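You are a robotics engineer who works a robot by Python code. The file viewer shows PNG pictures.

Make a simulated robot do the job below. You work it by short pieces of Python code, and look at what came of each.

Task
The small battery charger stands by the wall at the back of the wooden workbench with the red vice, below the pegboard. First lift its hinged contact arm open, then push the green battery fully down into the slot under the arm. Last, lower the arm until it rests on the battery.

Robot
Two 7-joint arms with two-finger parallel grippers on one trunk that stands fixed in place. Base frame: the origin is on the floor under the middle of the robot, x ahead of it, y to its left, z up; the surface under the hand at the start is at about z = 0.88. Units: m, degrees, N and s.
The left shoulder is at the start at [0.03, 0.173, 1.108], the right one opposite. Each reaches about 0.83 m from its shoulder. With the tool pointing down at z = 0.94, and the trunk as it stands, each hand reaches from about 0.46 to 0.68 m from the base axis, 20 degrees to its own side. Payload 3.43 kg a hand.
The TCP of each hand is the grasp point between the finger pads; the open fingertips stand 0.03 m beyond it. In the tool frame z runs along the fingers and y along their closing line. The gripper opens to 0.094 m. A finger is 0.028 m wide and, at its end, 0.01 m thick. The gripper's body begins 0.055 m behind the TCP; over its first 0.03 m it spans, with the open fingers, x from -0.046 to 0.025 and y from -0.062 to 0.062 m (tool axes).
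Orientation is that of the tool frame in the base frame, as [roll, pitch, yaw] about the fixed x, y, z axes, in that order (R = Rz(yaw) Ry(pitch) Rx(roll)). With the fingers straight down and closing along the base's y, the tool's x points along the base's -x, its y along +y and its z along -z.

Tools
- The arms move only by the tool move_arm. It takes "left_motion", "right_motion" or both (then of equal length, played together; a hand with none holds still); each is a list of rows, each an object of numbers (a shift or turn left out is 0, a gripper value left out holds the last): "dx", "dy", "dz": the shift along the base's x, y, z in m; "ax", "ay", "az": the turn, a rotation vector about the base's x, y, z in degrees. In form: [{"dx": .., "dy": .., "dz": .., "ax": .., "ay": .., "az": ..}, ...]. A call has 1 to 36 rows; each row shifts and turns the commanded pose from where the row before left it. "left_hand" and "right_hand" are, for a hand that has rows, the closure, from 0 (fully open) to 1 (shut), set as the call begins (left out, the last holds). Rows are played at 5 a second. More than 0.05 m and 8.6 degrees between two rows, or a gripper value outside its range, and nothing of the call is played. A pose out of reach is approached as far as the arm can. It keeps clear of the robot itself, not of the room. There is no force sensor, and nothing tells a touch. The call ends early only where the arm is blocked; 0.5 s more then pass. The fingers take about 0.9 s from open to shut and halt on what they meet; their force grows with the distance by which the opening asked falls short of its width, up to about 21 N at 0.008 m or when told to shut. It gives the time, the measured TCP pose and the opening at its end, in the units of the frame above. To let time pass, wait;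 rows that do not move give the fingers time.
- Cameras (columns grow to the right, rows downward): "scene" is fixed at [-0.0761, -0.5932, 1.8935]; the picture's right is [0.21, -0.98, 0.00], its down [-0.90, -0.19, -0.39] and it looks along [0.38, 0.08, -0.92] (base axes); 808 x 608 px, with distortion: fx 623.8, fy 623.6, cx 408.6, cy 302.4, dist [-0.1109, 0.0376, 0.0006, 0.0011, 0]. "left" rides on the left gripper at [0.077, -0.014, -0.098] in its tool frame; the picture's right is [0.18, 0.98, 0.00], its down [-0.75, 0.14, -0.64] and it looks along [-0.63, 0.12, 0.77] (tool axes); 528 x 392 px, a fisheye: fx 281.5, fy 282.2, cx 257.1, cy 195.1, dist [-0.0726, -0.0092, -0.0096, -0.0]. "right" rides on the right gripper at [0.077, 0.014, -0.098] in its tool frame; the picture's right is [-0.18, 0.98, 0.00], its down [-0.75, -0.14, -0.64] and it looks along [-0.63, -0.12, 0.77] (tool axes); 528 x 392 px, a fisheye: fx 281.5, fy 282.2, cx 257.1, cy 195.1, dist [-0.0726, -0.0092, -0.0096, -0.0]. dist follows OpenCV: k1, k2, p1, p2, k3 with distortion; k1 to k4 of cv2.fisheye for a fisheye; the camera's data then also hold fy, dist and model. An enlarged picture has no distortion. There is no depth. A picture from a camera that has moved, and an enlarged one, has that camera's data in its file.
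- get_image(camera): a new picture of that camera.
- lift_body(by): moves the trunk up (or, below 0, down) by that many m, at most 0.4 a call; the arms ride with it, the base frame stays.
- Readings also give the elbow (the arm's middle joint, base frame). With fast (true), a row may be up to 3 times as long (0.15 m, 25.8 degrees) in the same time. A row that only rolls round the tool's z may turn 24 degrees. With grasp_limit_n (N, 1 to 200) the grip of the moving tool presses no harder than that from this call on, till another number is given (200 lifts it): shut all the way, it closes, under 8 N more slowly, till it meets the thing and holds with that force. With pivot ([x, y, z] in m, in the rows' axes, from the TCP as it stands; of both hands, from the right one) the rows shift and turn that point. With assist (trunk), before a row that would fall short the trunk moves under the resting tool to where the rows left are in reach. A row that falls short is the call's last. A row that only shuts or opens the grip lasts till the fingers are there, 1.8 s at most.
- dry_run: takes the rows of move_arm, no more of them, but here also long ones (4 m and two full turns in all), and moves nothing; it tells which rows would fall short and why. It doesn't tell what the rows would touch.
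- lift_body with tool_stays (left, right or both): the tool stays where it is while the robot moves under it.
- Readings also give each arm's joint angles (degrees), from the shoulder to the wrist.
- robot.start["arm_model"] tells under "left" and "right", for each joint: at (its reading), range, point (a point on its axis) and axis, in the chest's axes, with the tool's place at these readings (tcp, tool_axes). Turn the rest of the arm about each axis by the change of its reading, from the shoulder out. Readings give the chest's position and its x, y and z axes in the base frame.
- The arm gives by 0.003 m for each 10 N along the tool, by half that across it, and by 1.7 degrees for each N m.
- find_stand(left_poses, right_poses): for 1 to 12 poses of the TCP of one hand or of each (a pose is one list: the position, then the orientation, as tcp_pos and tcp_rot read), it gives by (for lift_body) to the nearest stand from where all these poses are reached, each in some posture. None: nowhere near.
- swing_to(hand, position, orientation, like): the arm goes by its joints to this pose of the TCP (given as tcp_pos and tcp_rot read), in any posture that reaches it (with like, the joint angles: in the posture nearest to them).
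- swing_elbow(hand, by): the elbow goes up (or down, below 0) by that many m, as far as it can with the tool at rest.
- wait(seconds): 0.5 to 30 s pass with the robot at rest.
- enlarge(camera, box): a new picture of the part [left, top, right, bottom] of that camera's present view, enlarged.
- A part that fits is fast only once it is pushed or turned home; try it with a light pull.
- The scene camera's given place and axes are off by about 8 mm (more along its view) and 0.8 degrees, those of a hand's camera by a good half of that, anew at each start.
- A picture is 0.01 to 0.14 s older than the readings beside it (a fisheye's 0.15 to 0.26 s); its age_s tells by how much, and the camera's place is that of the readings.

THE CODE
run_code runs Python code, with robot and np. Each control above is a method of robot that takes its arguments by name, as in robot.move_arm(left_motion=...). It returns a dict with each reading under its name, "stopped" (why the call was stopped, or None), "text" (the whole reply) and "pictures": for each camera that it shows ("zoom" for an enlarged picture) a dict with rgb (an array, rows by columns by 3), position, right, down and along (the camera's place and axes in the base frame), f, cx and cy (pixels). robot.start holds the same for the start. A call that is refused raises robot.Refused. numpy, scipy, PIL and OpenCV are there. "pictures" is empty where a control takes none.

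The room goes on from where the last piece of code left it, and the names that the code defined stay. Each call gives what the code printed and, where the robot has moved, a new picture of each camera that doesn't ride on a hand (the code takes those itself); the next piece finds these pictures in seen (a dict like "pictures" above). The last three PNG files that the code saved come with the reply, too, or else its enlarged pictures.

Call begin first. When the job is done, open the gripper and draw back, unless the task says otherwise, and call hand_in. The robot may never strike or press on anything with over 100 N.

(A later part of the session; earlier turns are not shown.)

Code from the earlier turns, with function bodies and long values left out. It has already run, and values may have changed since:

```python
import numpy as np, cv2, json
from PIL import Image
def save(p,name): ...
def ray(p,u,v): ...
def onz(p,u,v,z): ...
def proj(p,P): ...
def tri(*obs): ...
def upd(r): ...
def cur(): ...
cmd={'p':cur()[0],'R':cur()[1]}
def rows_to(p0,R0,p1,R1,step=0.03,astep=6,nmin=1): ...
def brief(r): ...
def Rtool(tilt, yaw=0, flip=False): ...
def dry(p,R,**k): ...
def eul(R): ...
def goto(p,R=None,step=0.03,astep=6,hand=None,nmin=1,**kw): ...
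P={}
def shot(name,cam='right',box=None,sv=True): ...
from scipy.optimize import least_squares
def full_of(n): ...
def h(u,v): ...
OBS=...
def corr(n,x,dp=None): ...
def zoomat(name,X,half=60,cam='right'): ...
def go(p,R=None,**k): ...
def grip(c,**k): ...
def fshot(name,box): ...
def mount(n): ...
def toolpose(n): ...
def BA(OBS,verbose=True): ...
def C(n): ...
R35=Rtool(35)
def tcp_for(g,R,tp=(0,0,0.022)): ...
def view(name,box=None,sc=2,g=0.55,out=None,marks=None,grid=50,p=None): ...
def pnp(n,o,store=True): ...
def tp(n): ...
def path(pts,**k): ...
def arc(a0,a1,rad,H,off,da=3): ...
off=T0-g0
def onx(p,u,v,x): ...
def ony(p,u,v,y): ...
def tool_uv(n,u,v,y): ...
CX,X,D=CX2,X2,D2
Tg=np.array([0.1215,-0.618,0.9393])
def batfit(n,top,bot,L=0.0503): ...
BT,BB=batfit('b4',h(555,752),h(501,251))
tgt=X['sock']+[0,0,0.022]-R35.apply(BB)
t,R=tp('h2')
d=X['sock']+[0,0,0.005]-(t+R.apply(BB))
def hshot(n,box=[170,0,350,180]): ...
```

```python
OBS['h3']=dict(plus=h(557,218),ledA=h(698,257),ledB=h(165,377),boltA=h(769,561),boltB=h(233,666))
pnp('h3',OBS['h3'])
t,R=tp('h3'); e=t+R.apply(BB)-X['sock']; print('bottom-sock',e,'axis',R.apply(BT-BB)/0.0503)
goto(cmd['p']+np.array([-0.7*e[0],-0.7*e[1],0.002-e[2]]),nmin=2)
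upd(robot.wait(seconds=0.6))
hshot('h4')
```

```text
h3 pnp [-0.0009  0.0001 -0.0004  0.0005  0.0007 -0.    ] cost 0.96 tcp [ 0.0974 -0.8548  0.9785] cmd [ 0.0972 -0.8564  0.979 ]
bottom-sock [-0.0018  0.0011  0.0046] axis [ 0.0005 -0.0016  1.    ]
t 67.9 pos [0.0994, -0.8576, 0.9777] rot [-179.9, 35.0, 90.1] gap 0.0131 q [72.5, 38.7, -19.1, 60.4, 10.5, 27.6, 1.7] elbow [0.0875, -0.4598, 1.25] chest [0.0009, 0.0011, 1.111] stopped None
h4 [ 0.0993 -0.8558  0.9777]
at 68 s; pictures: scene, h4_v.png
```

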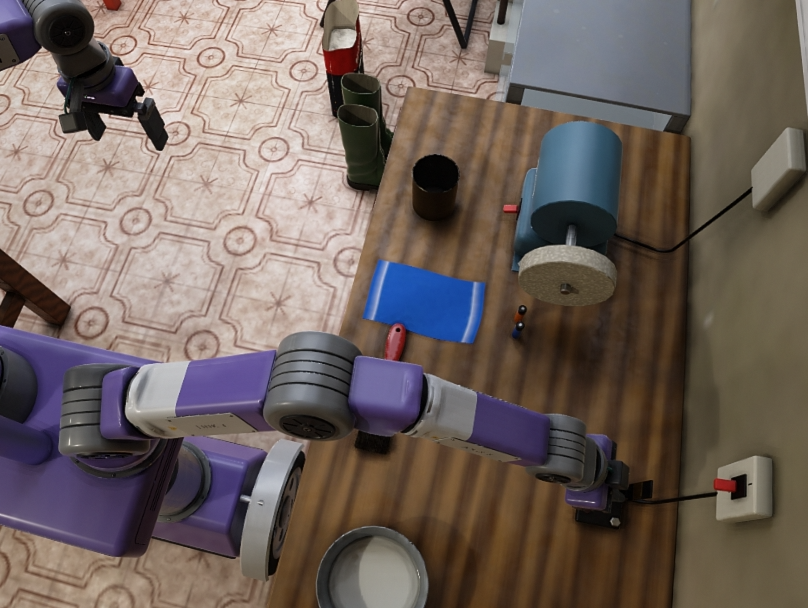

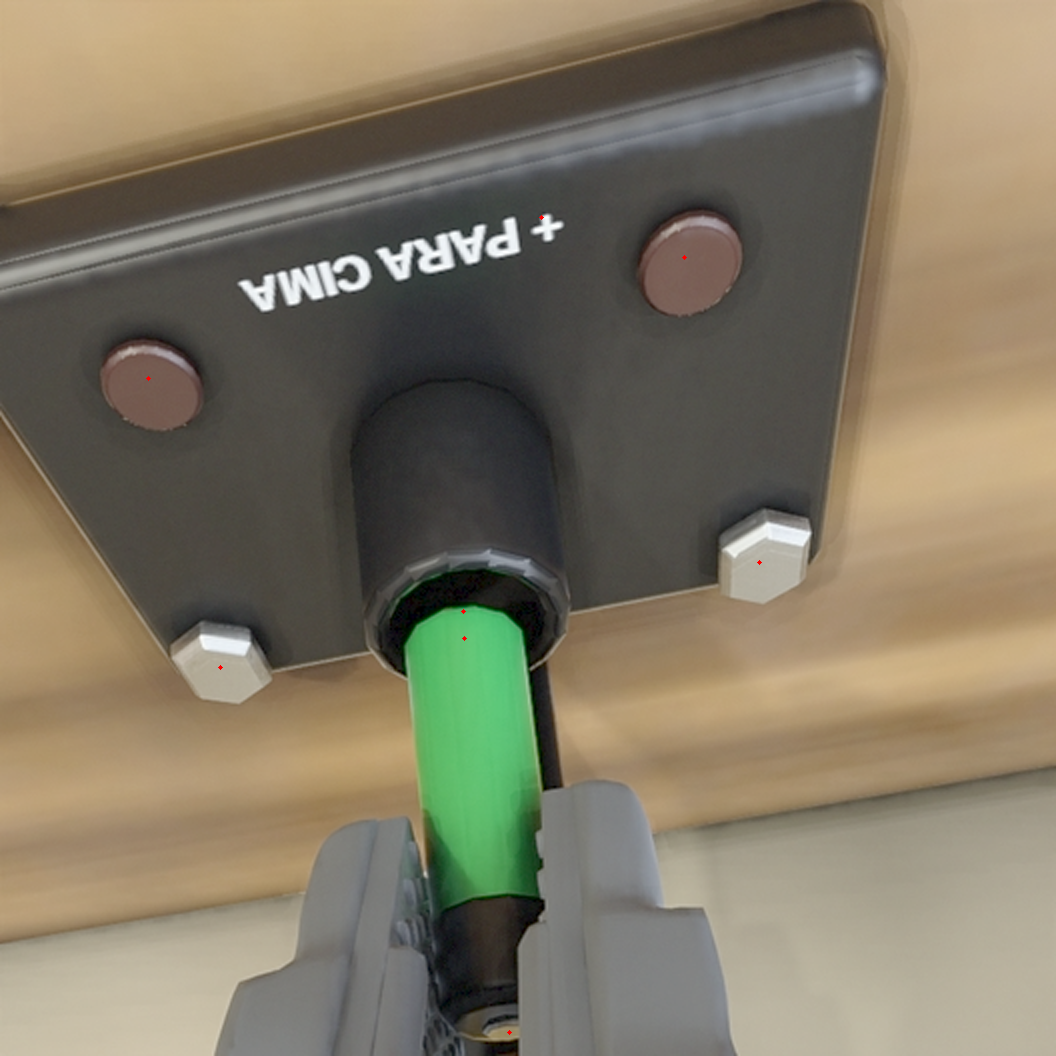

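```python
OBS['h4']=dict(plus=h(547,228),ledA=h(690,266),ledB=h(152,387),boltA=h(763,570),boltB=h(224,675))
pnp('h4',OBS['h4'])
t,R=tp('h4'); e=t+R.apply(BB)-X['sock']; print('bottom-sock',e)
goto(cmd['p']+np.array([-0.7*e[0],-0.7*e[1],-0.008]),nmin=5)
upd(robot.wait(seconds=0.6))
hshot('h5')
```

```text
h4 pnp [-0.0004  0.0002 -0.0011  0.0008  0.0001  0.0002] cost 1.52 tcp [ 0.0989 -0.8555  0.9765] cmd [ 0.0985 -0.8571  0.9764]
bottom-sock [-0.0006  0.0003  0.0027]
t 69.7 pos [0.0991, -0.8577, 0.968] rot [-179.9, 35.0, 90.1] gap 0.0131 q [72.7, 39.4, -18.9, 60.5, 10.7, 26.8, 1.6] elbow [0.0866, -0.4611, 1.2464] chest [0.0008, 0.0012, 1.111] stopped None
h5 [ 0.1004 -0.8568  0.9693]
at 70 s; pictures: scene, h5_v.png
```

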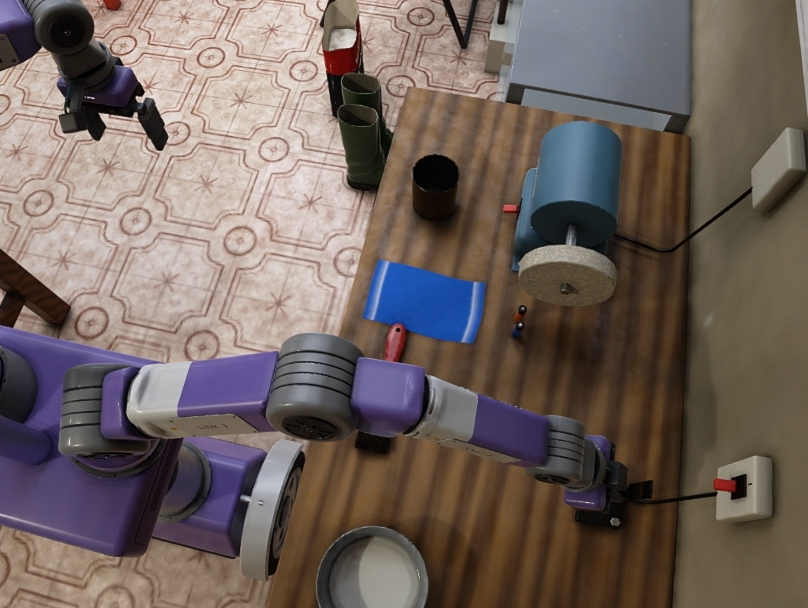

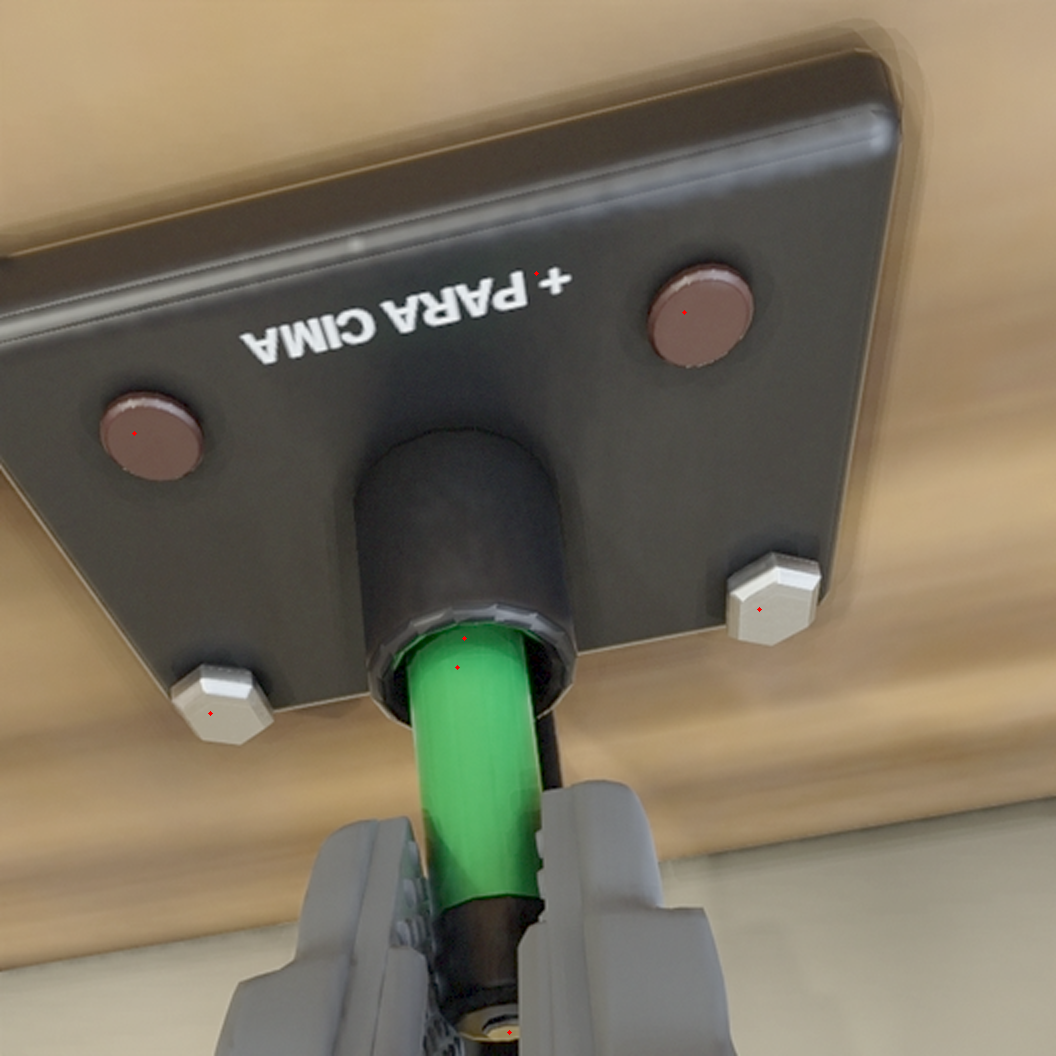

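```python
from scipy import ndimage as ndi
def auto(n):
    # LED centres by colour, the plus sign by its white blob
    im=P[n]['rgb'].astype(float); p=C(n); o={}
    s=ndi.gaussian_filter(im,(1,1,0))
    m=(s[...,0]>1.3*s[...,1])&(s[...,0]>35)&(s[...,2]>0.75*s[...,1]); lab,k=ndi.label(ndi.binary_fill_holes(m))
    for key in('ledA','ledB'):
        u,v=proj(p,X[key])[0]
        if 25<u<503 and 25<v<503 and lab[int(v),int(u)]:
            c=ndi.center_of_mass(lab==lab[int(v),int(u)]); o[key]=(c[1],c[0]+0.8)
    u,v=proj(p,X['plus'])[0]; lab,k=ndi.label(im.min(2)>120)
    cs=ndi.center_of_mass(lab>0,lab,range(1,k+1)); ar=ndi.sum(lab>0,lab,range(1,k+1))
    c=[(np.hypot(c[1]-u-4,c[0]-v),c) for c,a in zip(cs,ar) if 15<a<110]
    if c and min(c)[0]<14: c=min(c)[1]; o['plus']=(c[1],c[0])
    return o
OBS['h5']=dict(plus=h(554,281),ledA=h(701,318),ledB=h(152,439),boltA=h(772,613),boltB=h(224,716))
print(auto('h5'),OBS['h5'])
pnp('h5',OBS['h5'])
t,R=tp('h5'); e=t+R.apply(BB)-X['sock']; print('bottom-sock',e)
goto(cmd['p']+np.array([-0.5*e[0],-0.5*e[1],-0.011]),nmin=6)
upd(robot.wait(seconds=0.6))
hshot('h6',box=[170,10,350,190])
print(auto('h6')); pnp('h6',auto('h6')); t,R=tp('h6'); print(t+R.apply(BB)-X['sock'])
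```

```text
{'ledA': (np.float64(350.3667232597623), np.float64(160.74736842105264)), 'ledB': (np.float64(74.77628032345014), np.float64(220.88962264150945)), 'plus': (np.float64(277.10843373493975), np.float64(140.0120481927711))} {'plus': (276.75, 140.25), 'ledA': (350.25, 158.75), 'ledB': (75.75, 219.25), 'boltA': (385.75, 306.25), 'boltB': (111.75, 357.75)}
h5 pnp [-0.0015  0.0008 -0.0004  0.0002  0.0006 -0.001 ] cost 2.34 tcp [ 0.0988 -0.856   0.9689] cmd [ 0.0989 -0.8574  0.9684]
bottom-sock [-0.0006 -0.0001 -0.0049]
t 72.0 pos [0.0995, -0.8581, 0.9559] rot [-179.9, 35.0, 90.1] gap 0.0131 q [72.9, 40.6, -18.6, 60.6, 10.9, 25.5, 1.5] elbow [0.0895, -0.4645, 1.2417] chest [0.0008, 0.0012, 1.111] stopped None
h6 [ 0.0993 -0.8559  0.9582]
{'ledA': (np.float64(362.86570247933884), np.float64(169.06652892561985)), 'ledB': (np.float64(65.2338961851157), np.float64(231.56235146966856)), 'plus': (np.float64(284.3139534883721), np.float64(149.04651162790697))}
h6 pnp [-0.0003 -0.0004 -0.002   0.0007 -0.      0.0002] cost 3.26 tcp [ 0.099  -0.8562  0.9561] cmd [ 0.0991 -0.8573  0.9574]
[-0.0002 -0.0005 -0.0178]
at 73 s; pictures: scene, h6_v.png
```

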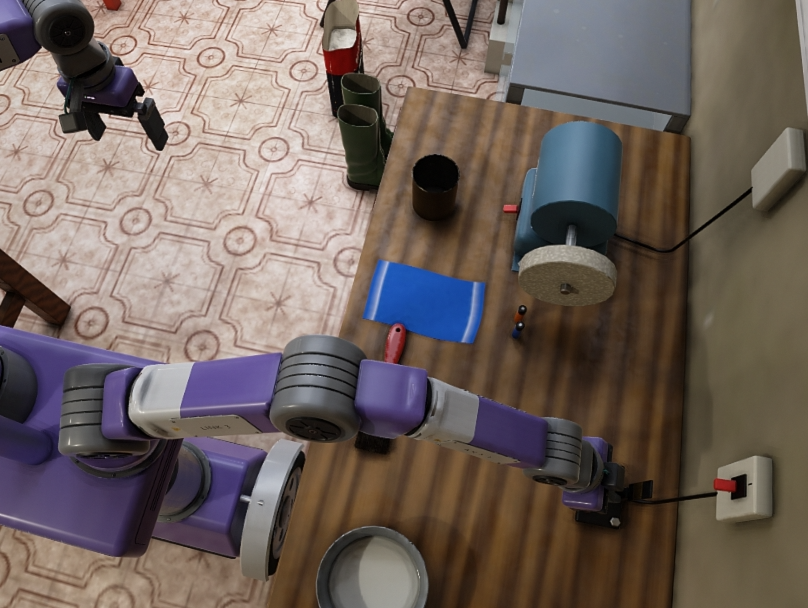

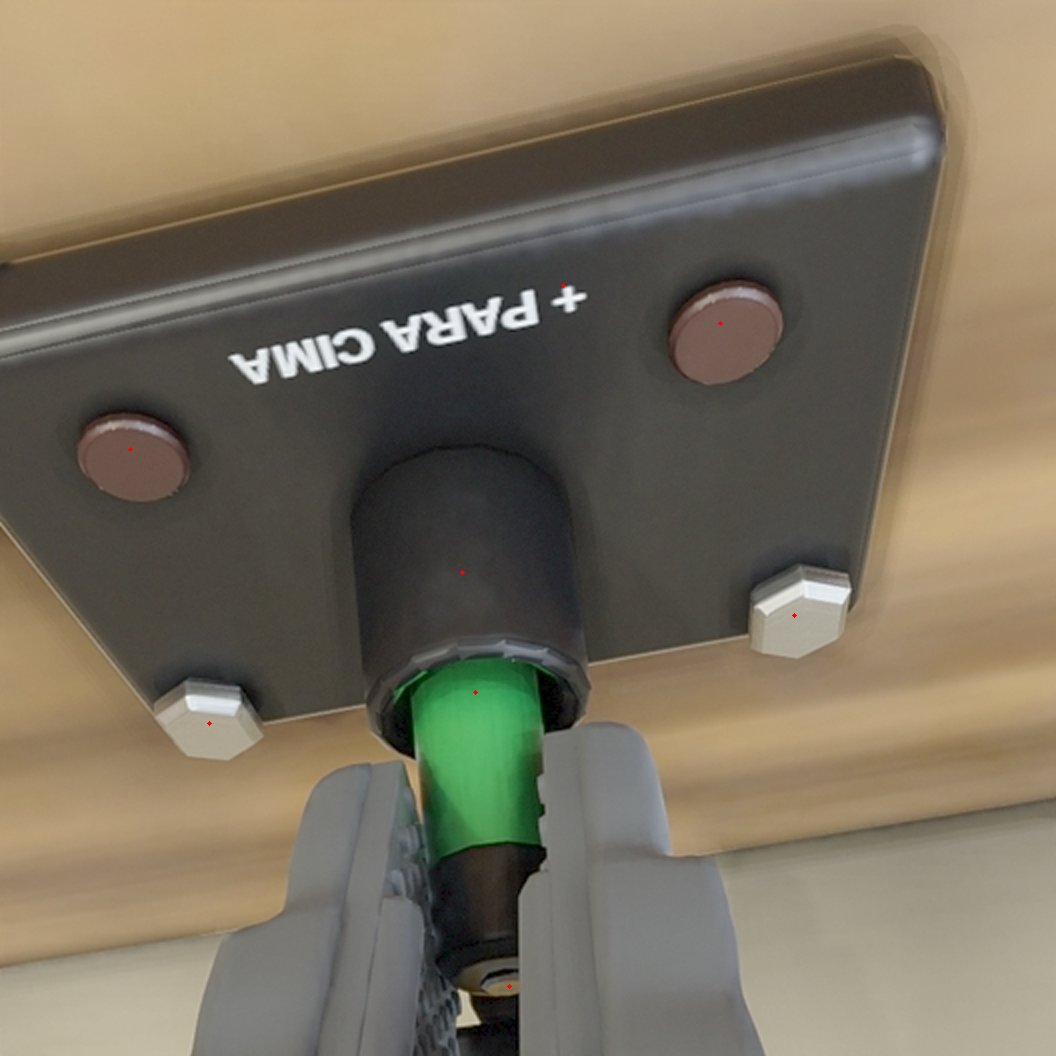

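```python
def band(n):
    im=P[n]['rgb'].astype(float); g=ndi.gaussian_filter(im[...,1]-im[...,0],0.7)[:,236:252].mean(1)
    i=np.where(g[380:470]>0.5*g[380:405].mean())[0]; return 380+i.max() if len(i) else None
print(band('h6'))
for i in range(4):
    goto(cmd['p']+[0,0,-0.002],nmin=2); upd(robot.wait(seconds=0.5))
    n='i%d'%i; shot(n+'_full',sv=False); shot(n,box=[170,10,350,190],sv=False)
    o=auto(n); pnp(n,o); t,R=tp(n); print(o,'\n  depth',t+R.apply(BB)-X['sock'],'band',band(n))
view(n,marks=[t+R.apply(BT)])
```

```text
420
t 73.2 pos [0.0998, -0.858, 0.9544] rot [-180.0, 35.1, 90.0] gap 0.0131 q [72.9, 40.5, -18.5, 61.1, 10.9, 25.0, 1.4] elbow [0.0895, -0.4645, 1.2417] chest [0.0008, 0.0011, 1.111] stopped None
i0 pnp [-0.0001  0.0003 -0.0016  0.0009  0.0003  0.0004] cost 2.51 tcp [ 0.0989 -0.8555  0.9539] cmd [ 0.0991 -0.8573  0.9554]
{'ledA': (np.float64(365.0498357064622), np.float64(181.26385542168677)), 'ledB': (np.float64(67.93441558441559), np.float64(242.49805194805197)), 'plus': (np.float64(286.48837209302326), np.float64(161.30232558139534))} 
  depth [-0.0003  0.0003 -0.0199] band 420
t 74.5 pos [0.1005, -0.8578, 0.9524] rot [179.9, 35.0, 90.0] gap 0.0131 q [72.9, 41.0, -18.6, 60.7, 11.0, 25.0, 1.6] elbow [0.09, -0.4638, 1.24] chest [0.0008, 0.0012, 1.111] stopped None
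i1 pnp [ 0.001  -0.0013 -0.0006 -0.0001 -0.0006  0.0005] cost 2.92 tcp [ 0.0998 -0.8562  0.9512] cmd [ 0.0991 -0.8573  0.9534]
{'ledA': (np.float64(362.984598459846), np.float64(190.6074807480748)), 'ledB': (np.float64(62.81124497991968), np.float64(252.32744310575637)), 'plus': (np.float64(283.36470588235295), np.float64(170.71764705882353))} 
  depth [ 0.0005 -0.0004 -0.0226] band 420
t 75.5 pos [0.1004, -0.858, 0.9523] rot [-179.9, 35.1, 90.0] gap 0.0131 q [72.9, 41.0, -18.6, 60.7, 11.0, 24.9, 1.5] elbow [0.0918, -0.4657, 1.2388] chest [0.0008, 0.0013, 1.111] stopped None
i2 pnp [-0.0011 -0.0011 -0.0001 -0.0003  0.0002 -0.0004] cost 2.38 tcp [ 0.0998 -0.8563  0.951 ] cmd [ 0.0991 -0.8573  0.9514]
{'ledA': (np.float64(363.1874659400545), np.float64(191.0942779291553)), 'ledB': (np.float64(62.70045190445449), np.float64(252.53273079406068)), 'plus': (np.float64(283.5764705882353), np.float64(171.25882352941176))} 
  depth [ 0.0005 -0.0005 -0.0228] band 420
t 76.4 pos [0.1004, -0.8579, 0.9523] rot [180.0, 35.2, 89.9] gap 0.0131 q [72.9, 41.0, -18.6, 60.8, 11.0, 24.7, 1.5] elbow [0.0918, -0.4657, 1.2388] chest [0.0004, -0.0013, 1.1098] stopped None
i3 pnp [-0.0003 -0.0007 -0.001   0.0003  0.0001  0.0002] cost 1.76 tcp [ 0.0997 -0.8561  0.9511] cmd [ 0.0991 -0.8573  0.9494]
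{'ledA': (np.float64(363.0974960042621), np.float64(190.99339371337243)), 'ledB': (np.float64(62.765273311897104), np.float64(252.8257234726688)), 'plus': (np.float64(283.75555555555553), np.float64(171.5222222222222))} 
  depth [ 0.0005 -0.0004 -0.0227] band 420
at 77 s; pictures: scene, i3_v.png
```

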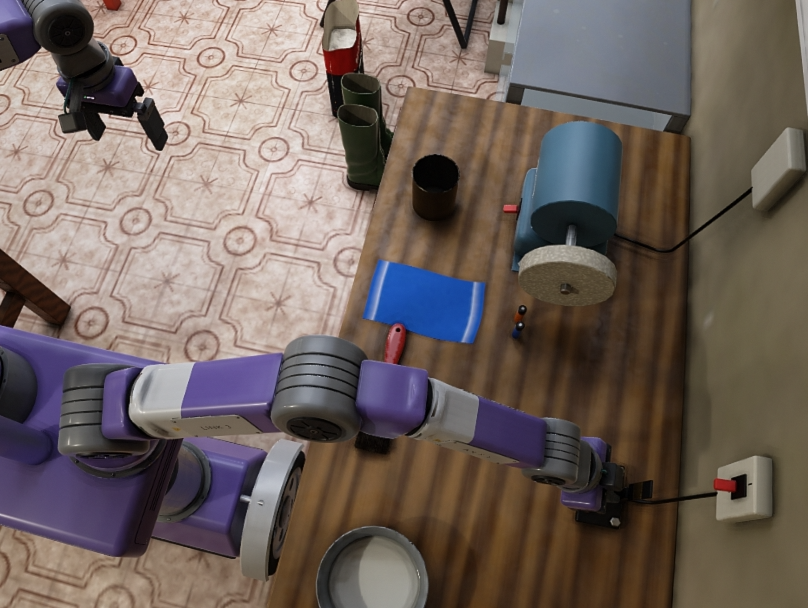

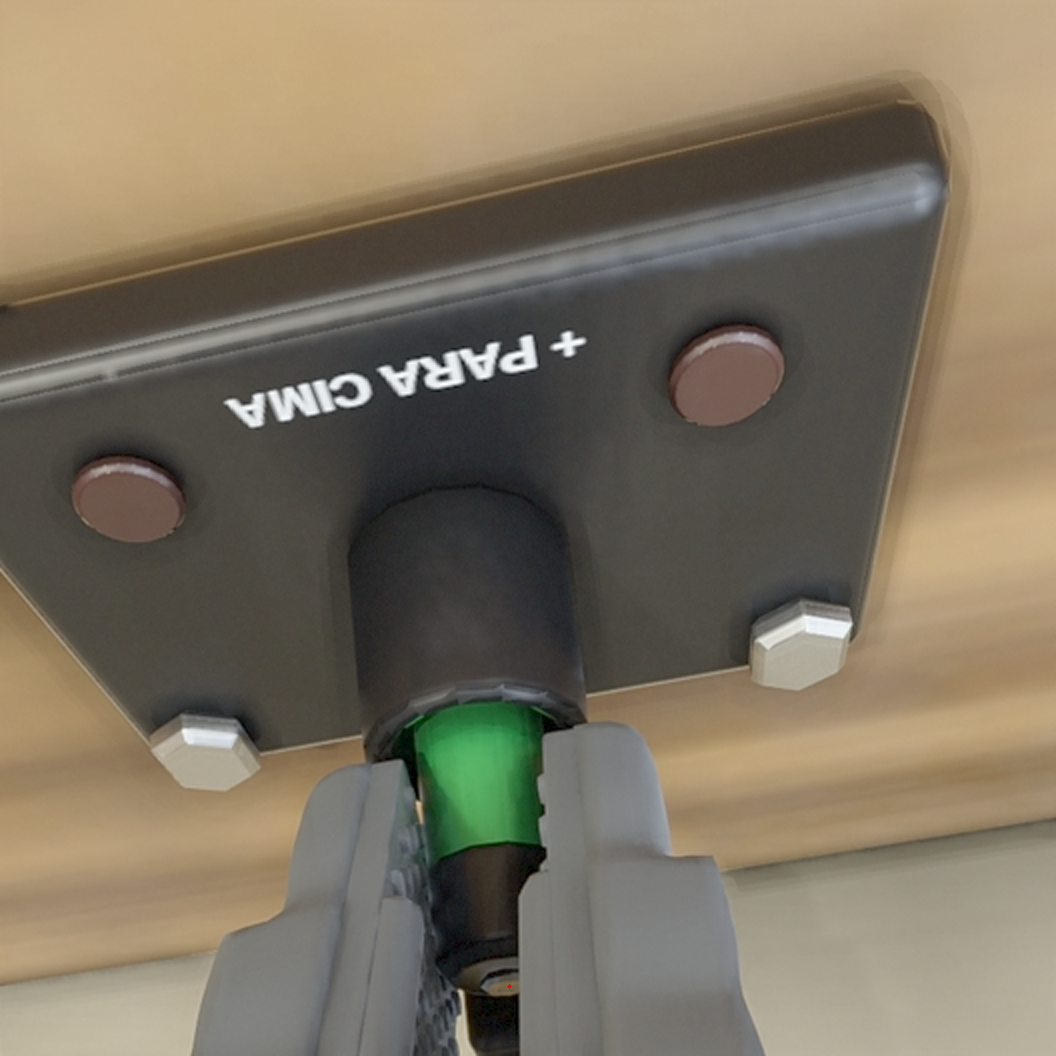

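```python
def meas(n):
    upd(robot.wait(seconds=0.5)); shot(n+'_full',sv=False); shot(n,box=[170,10,350,190],sv=False)
    o=auto(n); pnp(n,o); t,R=tp(n); print('  depth',t+R.apply(BB)-X['sock'],'band',band(n))
goto(cmd['p']+[0,0,-0.002],nmin=2); meas('i4')
goto(cmd['p']+[0,0,0.004],nmin=3); meas('i5')
view('i5')
```

```text
t 77.5 pos [0.1004, -0.8579, 0.9522] rot [180.0, 35.3, 89.9] gap 0.0131 q [72.9, 41.1, -18.5, 60.8, 11.0, 24.5, 1.5] elbow [0.0918, -0.4657, 1.2388] chest [0.0004, -0.0008, 1.1098] stopped None
i4 pnp [ 0.0002 -0.0002 -0.0002  0.0001 -0.      0.0004] cost 1.08 tcp [ 0.0998 -0.8562  0.9508] cmd [ 0.0991 -0.8573  0.9474]
  depth [ 0.0005 -0.0008 -0.0229] band 420
t 79.1 pos [0.0996, -0.8589, 0.9514] rot [-180.0, 35.1, 90.0] gap 0.0131 q [73.1, 41.2, -18.4, 60.2, 11.0, 25.2, 1.4] elbow [0.0871, -0.4667, 1.235] chest [0.0004, -0.0015, 1.1098] stopped None
i5 pnp [ 0.0001 -0.0005 -0.0011  0.0004 -0.0004  0.    ] cost 1.83 tcp [ 0.099  -0.8572  0.9511] cmd [ 0.0991 -0.8573  0.9514]
  depth [-0.0002 -0.0013 -0.0228] band 420
at 80 s; pictures: scene, i5_v.png
```

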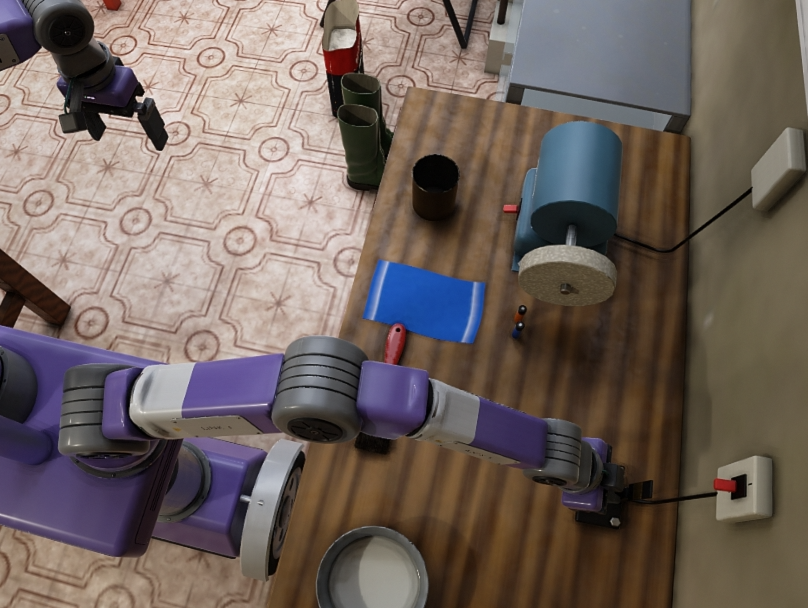

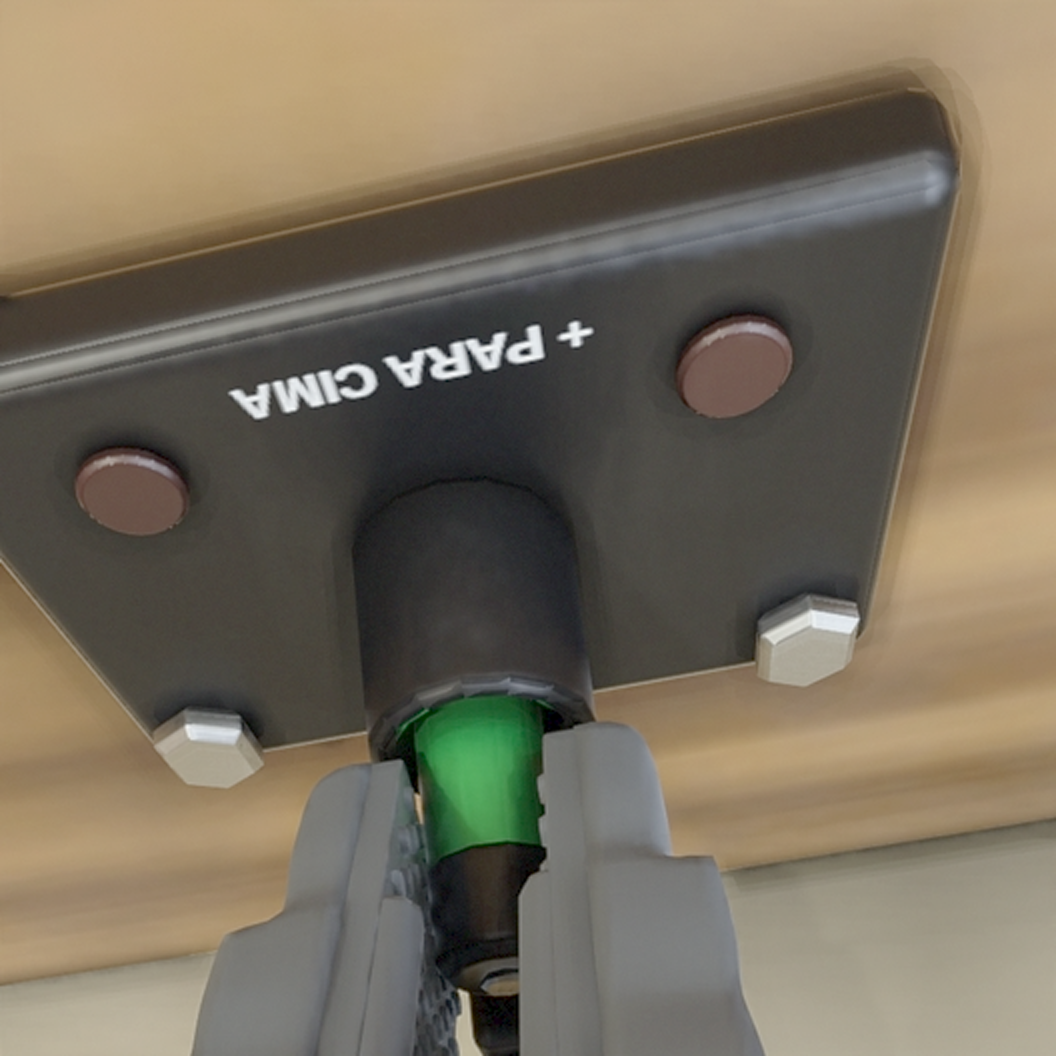

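```python
goto(cmd['p']+[0,0.0007,0.0],nmin=1)
grip(0.75); grip(0.5)
goto(cmd['p']+[0,0.015,0.03],step=0.008)
upd(robot.wait(seconds=0.5))
shot('r1_full',sv=False); shot('r1',box=[170,0,370,200],sv=False)
o=auto('r1'); print(o); pnp('r1',o)
view('r1',marks=[X['sock'],[X['sock'][0],X['sock'][1],0.9425]])
```

```text
t 79.8 pos [0.0996, -0.8587, 0.9514] rot [-180.0, 35.1, 90.0] gap 0.0131 q [73.1, 41.2, -18.5, 60.4, 11.0, 25.1, 1.5] elbow [0.0886, -0.4624, 1.2387] chest [0.0004, -0.0016, 1.1098] stopped None
t 81.2 pos [0.0997, -0.858, 0.9521] rot [-180.0, 35.1, 90.0] gap 0.0229 q [73.0, 41.0, -18.5, 60.8, 11.0, 24.9, 1.4] elbow [0.0865, -0.4636, 1.2377] chest [0.0004, -0.0016, 1.1098] stopped None
t 82.8 pos [0.0997, -0.858, 0.952] rot [-180.0, 35.1, 90.0] gap 0.0472 q [73.0, 41.0, -18.5, 60.8, 11.0, 24.9, 1.4] elbow [0.0865, -0.4636, 1.2377] chest [0.0004, -0.0016, 1.1098] stopped None
t 84.2 pos [0.0992, -0.842, 0.9809] rot [180.0, 35.1, 90.0] gap 0.0472 q [71.0, 35.2, -19.6, 66.9, 10.0, 24.6, 1.6] elbow [0.0861, -0.4498, 1.2698] chest [0.0004, -0.0015, 1.1098] stopped None
{'ledA': (np.float64(303.0154291224687), np.float64(182.38823529411766)), 'ledB': (np.float64(88.2), np.float64(228.6550561797753)), 'plus': (np.float64(246.2549019607843), np.float64(166.52941176470588))}
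r1 pnp [-0.0008  0.0006 -0.0008  0.0007  0.0003 -0.0004] cost 2.01 tcp [ 0.0985 -0.8409  0.9795] cmd [ 0.0991 -0.8416  0.9814]
at 85 s; pictures: scene, r1_v.png
```

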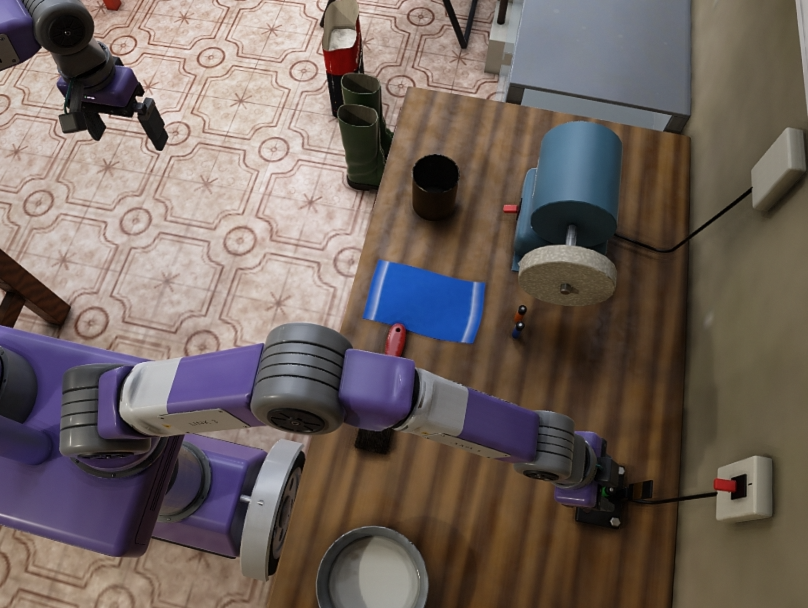

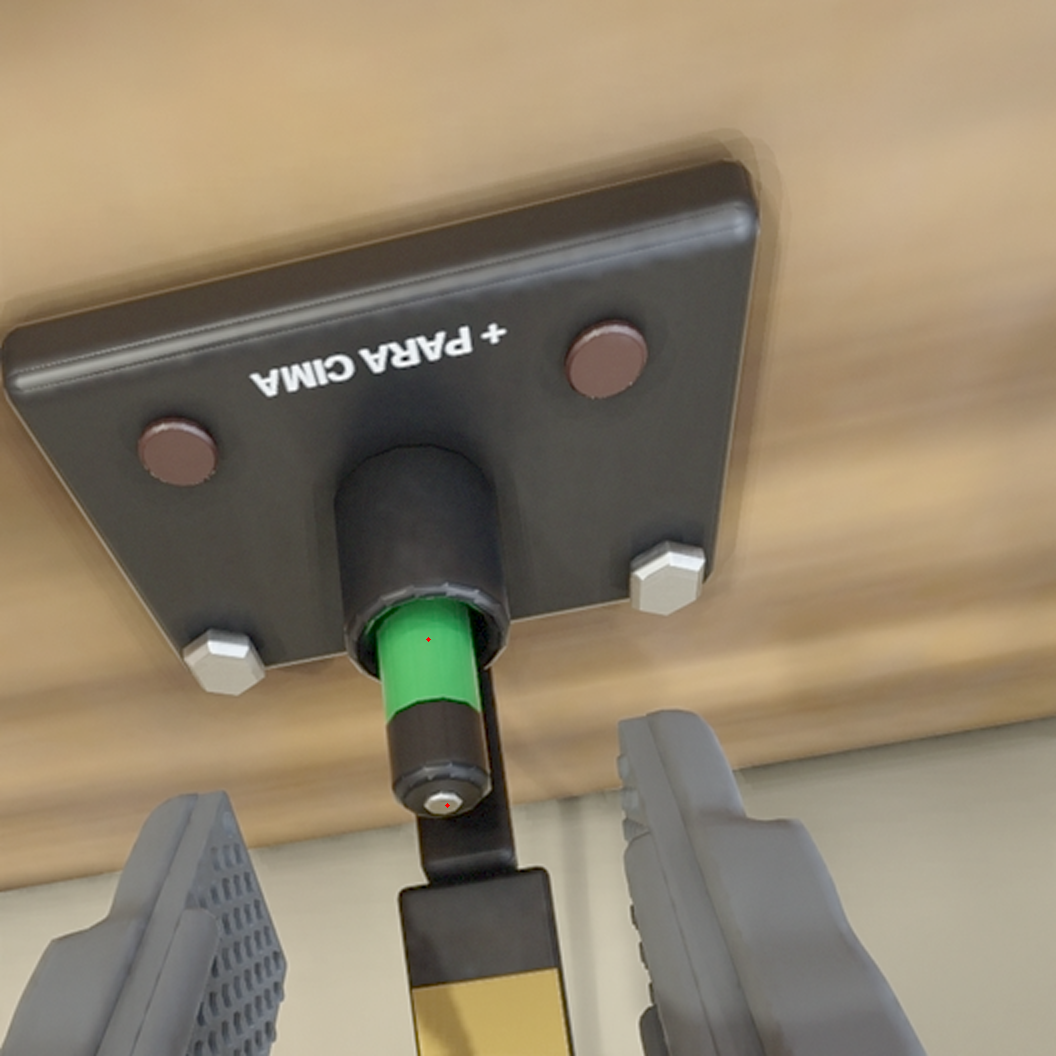

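```python
cmd['p']=cmd['p']+np.array([0,0.0008,-0.001])
goto([0.0994,-0.855,1.03],step=0.012)
goto([0.0994,-0.8935,1.0175],step=0.008)
upd(robot.wait(seconds=0.5))
shot('c1_full',sv=False); shot('c1',box=[165,0,365,200],sv=False)
print(tp('c1')[0])
view('c1',marks=[X['sock'],X['boltA'],X['boltB']])
```

```text
t 86.2 pos [0.099, -0.8557, 1.0281] rot [-179.9, 35.0, 90.1] gap 0.0472 q [71.4, 34.5, -20.5, 58.4, 9.6, 33.8, 2.2] elbow [0.0837, -0.4477, 1.2725] chest [0.0003, -0.0016, 1.1098] stopped None
t 87.9 pos [0.0998, -0.8955, 1.0179] rot [180.0, 34.9, 90.1] gap 0.0472 q [76.4, 46.8, -19.4, 35.2, 11.4, 44.4, 3.4] elbow [0.0805, -0.4791, 1.2053] chest [0.0004, -0.0015, 1.1098] stopped None
[ 0.0989 -0.8929  1.017 ]
at 88 s; pictures: scene, c1_v.png
```

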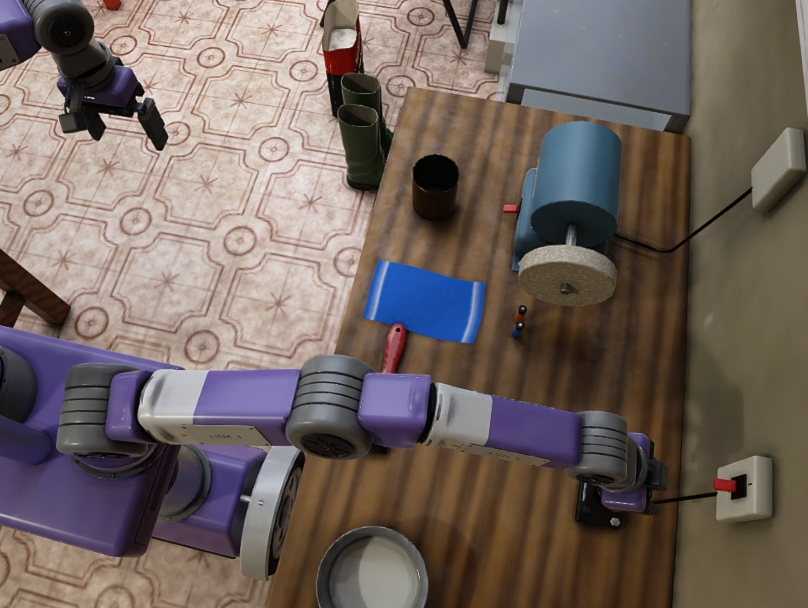

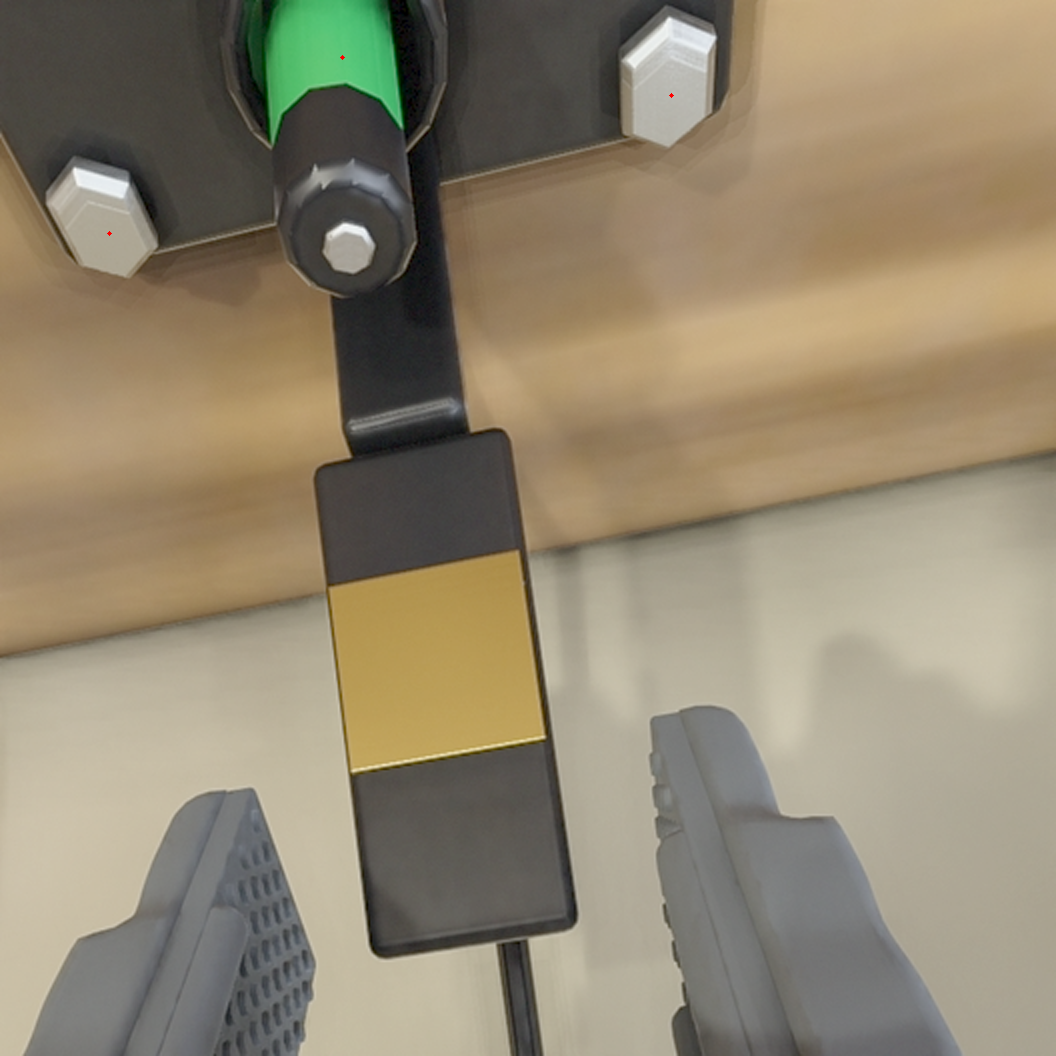

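```python
print('battery top',tri((C('c1'),*h(349,248)),(C('r1'),*h(443,803))))
grip(1.0,grasp_limit_n=5); brief(upd(robot.wait(seconds=1.0)))
H=np.array([0.0994,-0.898,0.943])
off3=off.copy()
g=cmd['p']-off3-H; rad=np.hypot(g[1],g[2]); a=np.degrees(np.arctan2(g[2],g[1])); print(rad,a)
path(arc(a,55,rad,H,off3))
upd(robot.wait(seconds=0.5)); shot('c2_full',sv=False); shot('c2',box=[165,0,365,200],sv=False); view('c2')
```

```text
battery top (array([ 0.0984, -0.8694,  0.9419]), [0.0004, 0.0004])
t 90.9 pos [0.0996, -0.8955, 1.0174] rot [180.0, 35.0, 89.9] gap 0.0259 q [76.4, 46.8, -19.4, 35.5, 11.4, 44.2, 3.3] elbow [0.0805, -0.4791, 1.2053] chest [0.0004, -0.0016, 1.1098] stopped None
t 91.9 pos [0.0996, -0.8955, 1.0174] rot [180.0, 35.0, 89.9] gap 0.0259 q [76.4, 46.8, -19.4, 35.5, 11.4, 44.2, 3.3] elbow [0.0805, -0.4791, 1.2053] chest [0.0004, -0.0016, 1.1098] stopped None
0.057059192637323494 98.18010558145738
t 95.1 pos [0.1003, -0.8543, 1.0087] rot [-179.9, 35.2, 90.0] gap 0.0257 q [71.1, 35.3, -20.4, 61.0, 9.8, 30.3, 2.2] elbow [0.086, -0.4511, 1.2646] chest [0.0001, -0.0018, 1.1098] stopped None
at 96 s; pictures: scene, c2_v.png
```

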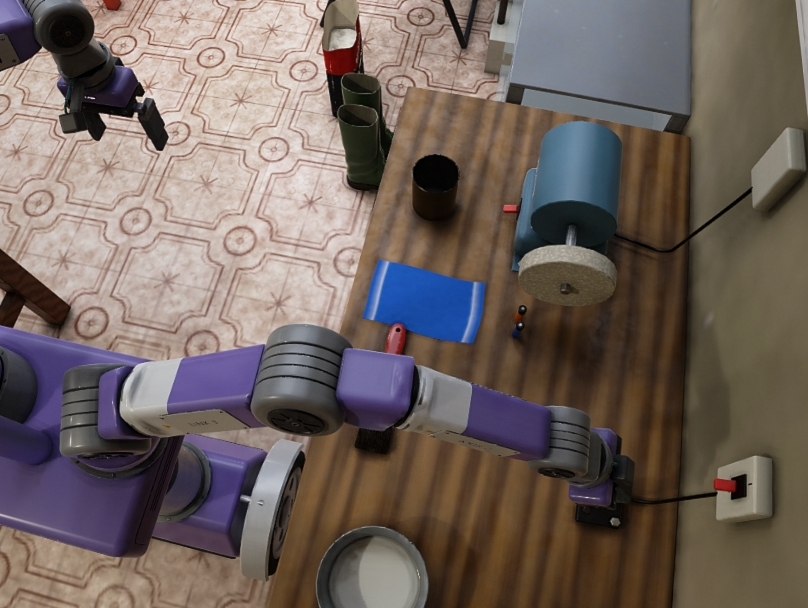

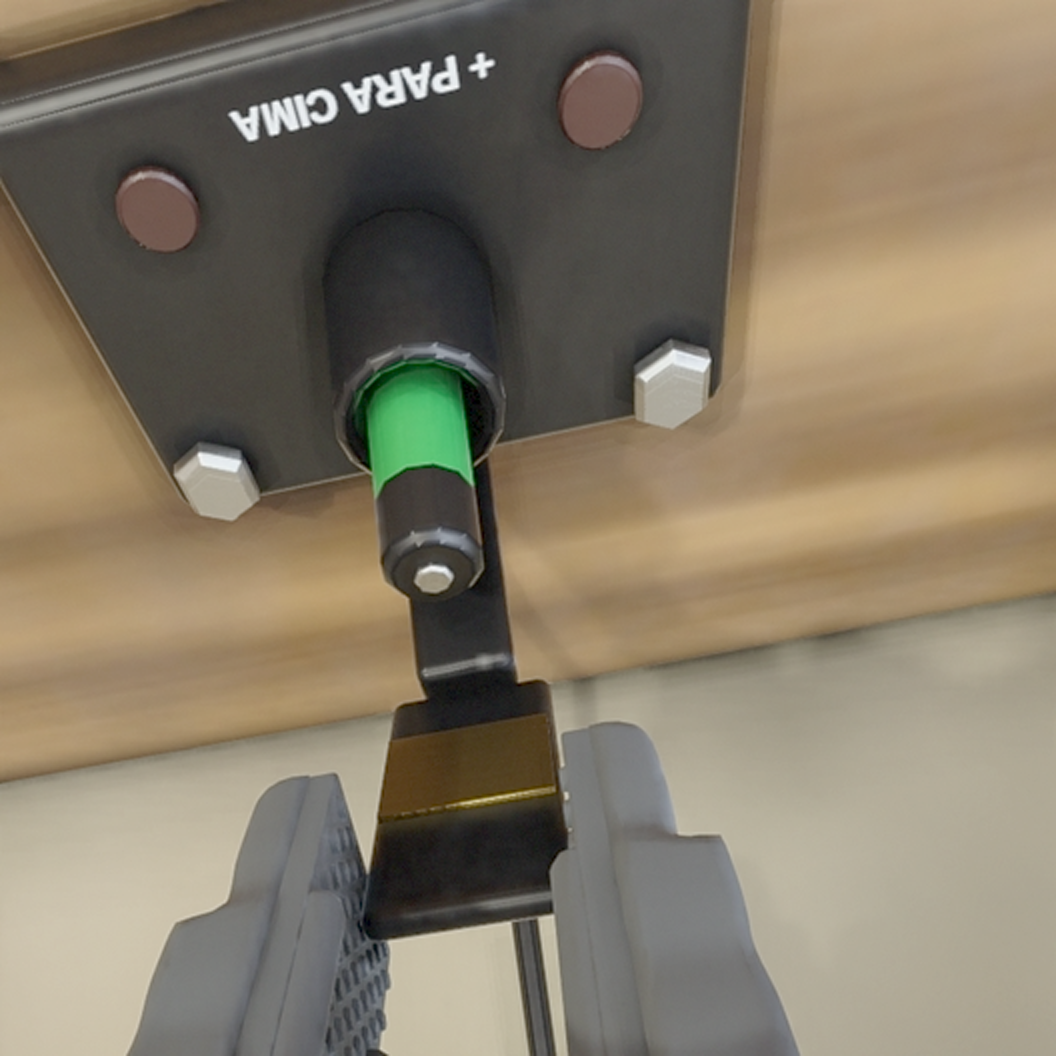

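```python
path(arc(55,8,rad,H,off3))
upd(robot.wait(seconds=0.5)); shot('c3_full',sv=False); shot('c3',box=[165,10,355,200],sv=False)
o=auto('c3'); pnp('c3',o); view('c3')
```

```text
t 99.2 pos [0.0995, -0.8304, 0.9688] rot [-180.0, 35.1, 89.9] gap 0.0261 q [69.9, 34.1, -20.0, 71.8, 9.9, 20.9, 1.7] elbow [0.0896, -0.4458, 1.2717] chest [0.0, -0.0003, 1.1093] stopped None
c3 pnp [ 0.0003 -0.0006 -0.0002 -0.     -0.0006 -0.0001] cost 1.4 tcp [ 0.0994 -0.829   0.969 ] cmd [ 0.0994 -0.8289  0.969 ]
at 100 s; pictures: scene, c3_v.png
```

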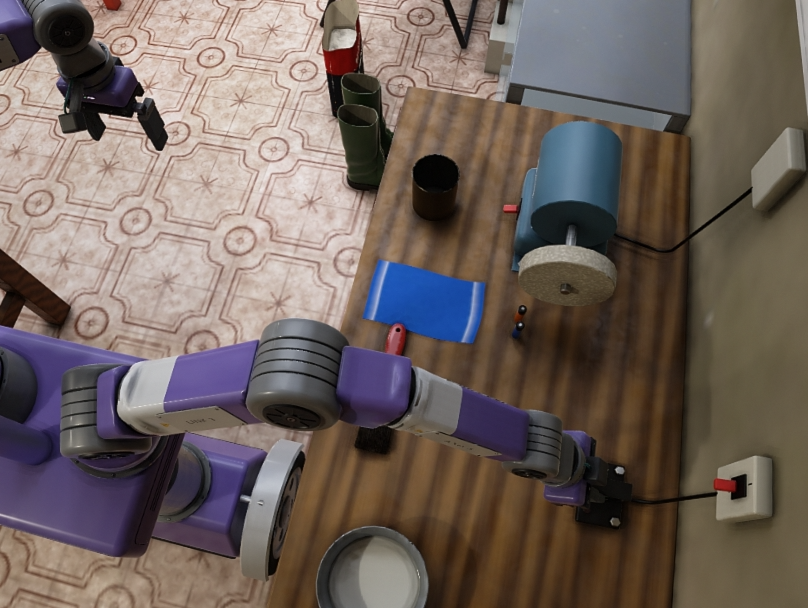

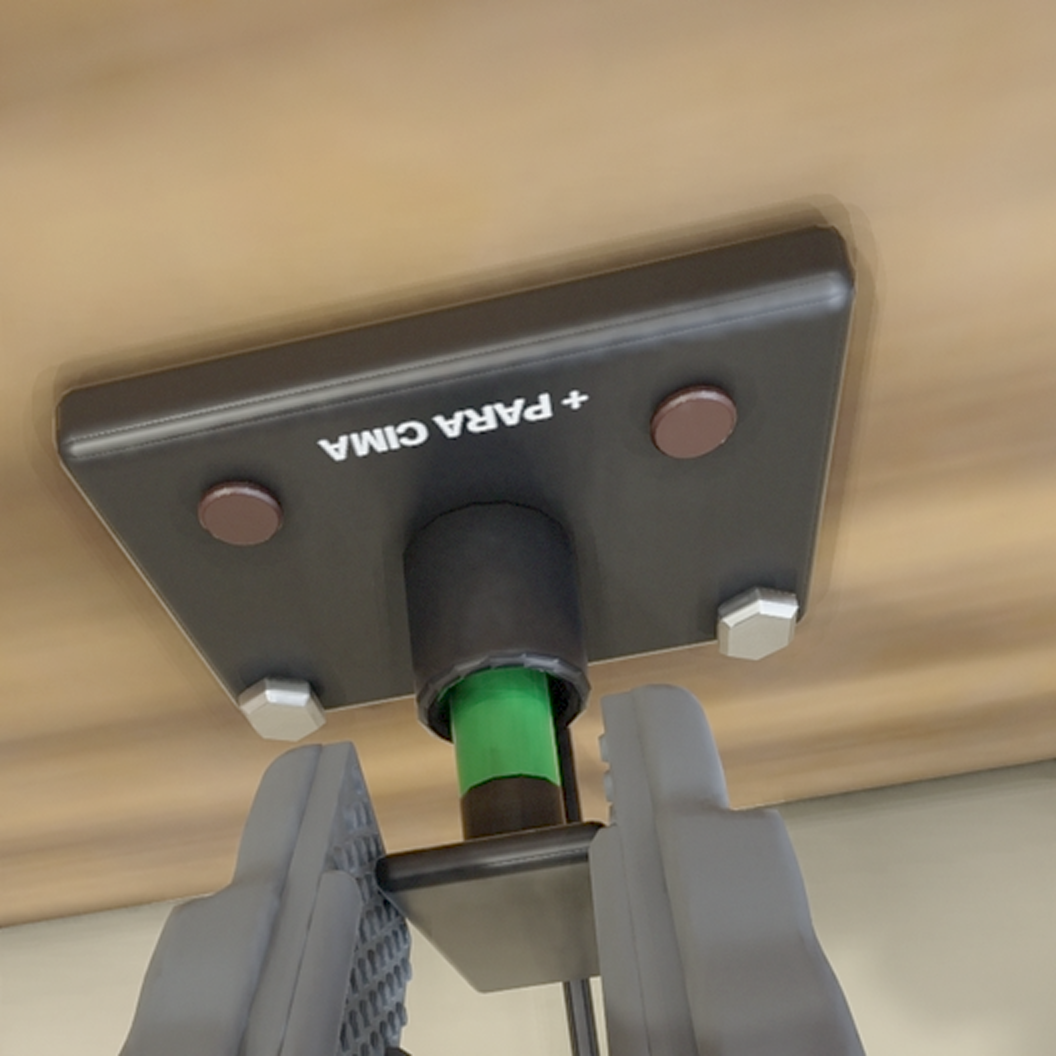

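```python
def rect(n,y=-0.8345,x0=0.08,x1=0.12,z0=0.925,z1=0.96,s=10000):
    xs=np.arange(x0,x1,1/s); zs_=np.arange(z1,z0,-1/s); XX,ZZ=np.meshgrid(xs,zs_)
    uv=proj(C(n),np.stack([XX.ravel(),np.full(XX.size,y),ZZ.ravel()],1)).astype(np.float32)
    a=cv2.remap(P[n]['rgb'],uv[:,0].reshape(XX.shape),uv[:,1].reshape(XX.shape),cv2.INTER_CUBIC)
    a=np.ascontiguousarray((255*(a/255.)**.45).astype(np.uint8))
    for zz in np.arange(0.93,0.9599,0.005):
        v=int(round((z1-zz)*s)); cv2.line(a,(0,v),(25,v),(255,0,0),1); cv2.putText(a,'%.3f'%zz,(28,v+4),0,0.4,(255,0,0),1)
    cv2.putText(a,n,(340,20),0,0.6,(255,255,0),1)
    return a
ims=[rect('v7'),rect('c3')]
for i in range(4):
    goto(cmd['p']+[0,0.0001,-0.002],nmin=2); upd(robot.wait(seconds=0.5))
    n='d%d'%i; shot(n+'_full',sv=False); shot(n,box=[165,10,355,200],sv=False); pnp(n,auto(n)); ims.append(rect(n))
Image.fromarray(np.vstack([np.hstack(ims[:3]),np.hstack(ims[3:])])).save('m.png')
```

```text
t 100.4 pos [0.1009, -0.8298, 0.9677] rot [180.0, 35.2, 90.0] gap 0.0261 q [69.9, 34.1, -19.9, 71.9, 9.9, 20.7, 1.7] elbow [0.0896, -0.4458, 1.2717] chest [0.0, -0.0003, 1.1093] stopped None
d0 pnp [-0.0004  0.0002 -0.0012  0.0008 -0.0001 -0.0003] cost 2.29 tcp [ 0.0996 -0.8285  0.9679] cmd [ 0.0994 -0.8288  0.967 ]
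t 101.5 pos [0.1007, -0.83, 0.9663] rot [180.0, 35.2, 90.0] gap 0.0261 q [69.9, 34.3, -19.9, 71.9, 9.9, 20.5, 1.7] elbow [0.0885, -0.4478, 1.274] chest [0.0, -0.0004, 1.1093] stopped None
d1 pnp [ 0.0007 -0.0002 -0.0005  0.0002 -0.0005  0.0004] cost 1.91 tcp [ 0.0995 -0.8286  0.9662] cmd [ 0.0994 -0.8287  0.965 ]
t 102.6 pos [0.1006, -0.8299, 0.9645] rot [-179.9, 35.2, 90.0] gap 0.0261 q [70.0, 34.5, -19.8, 72.1, 10.0, 20.2, 1.6] elbow [0.0908, -0.4472, 1.2719] chest [0.0, -0.0004, 1.1093] stopped None
d2 pnp [-0.0005 -0.001  -0.0003 -0.0002  0.0003  0.    ] cost 2.49 tcp [ 0.0993 -0.8282  0.964 ] cmd [ 0.0994 -0.8286  0.963 ]
t 103.8 pos [0.1006, -0.8299, 0.964] rot [-179.9, 35.2, 90.0] gap 0.0261 q [70.0, 34.6, -19.8, 71.9, 10.0, 20.2, 1.6] elbow [0.0904, -0.4494, 1.272] chest [-0.0008, 0.0006, 1.1091] stopped None
d3 pnp [ 0.0006 -0.     -0.0003  0.0002 -0.0003  0.0003] cost 1.24 tcp [ 0.0993 -0.8277  0.964 ] cmd [ 0.0994 -0.8285  0.961 ]
at 104 s; pictures: scene, m.png
```

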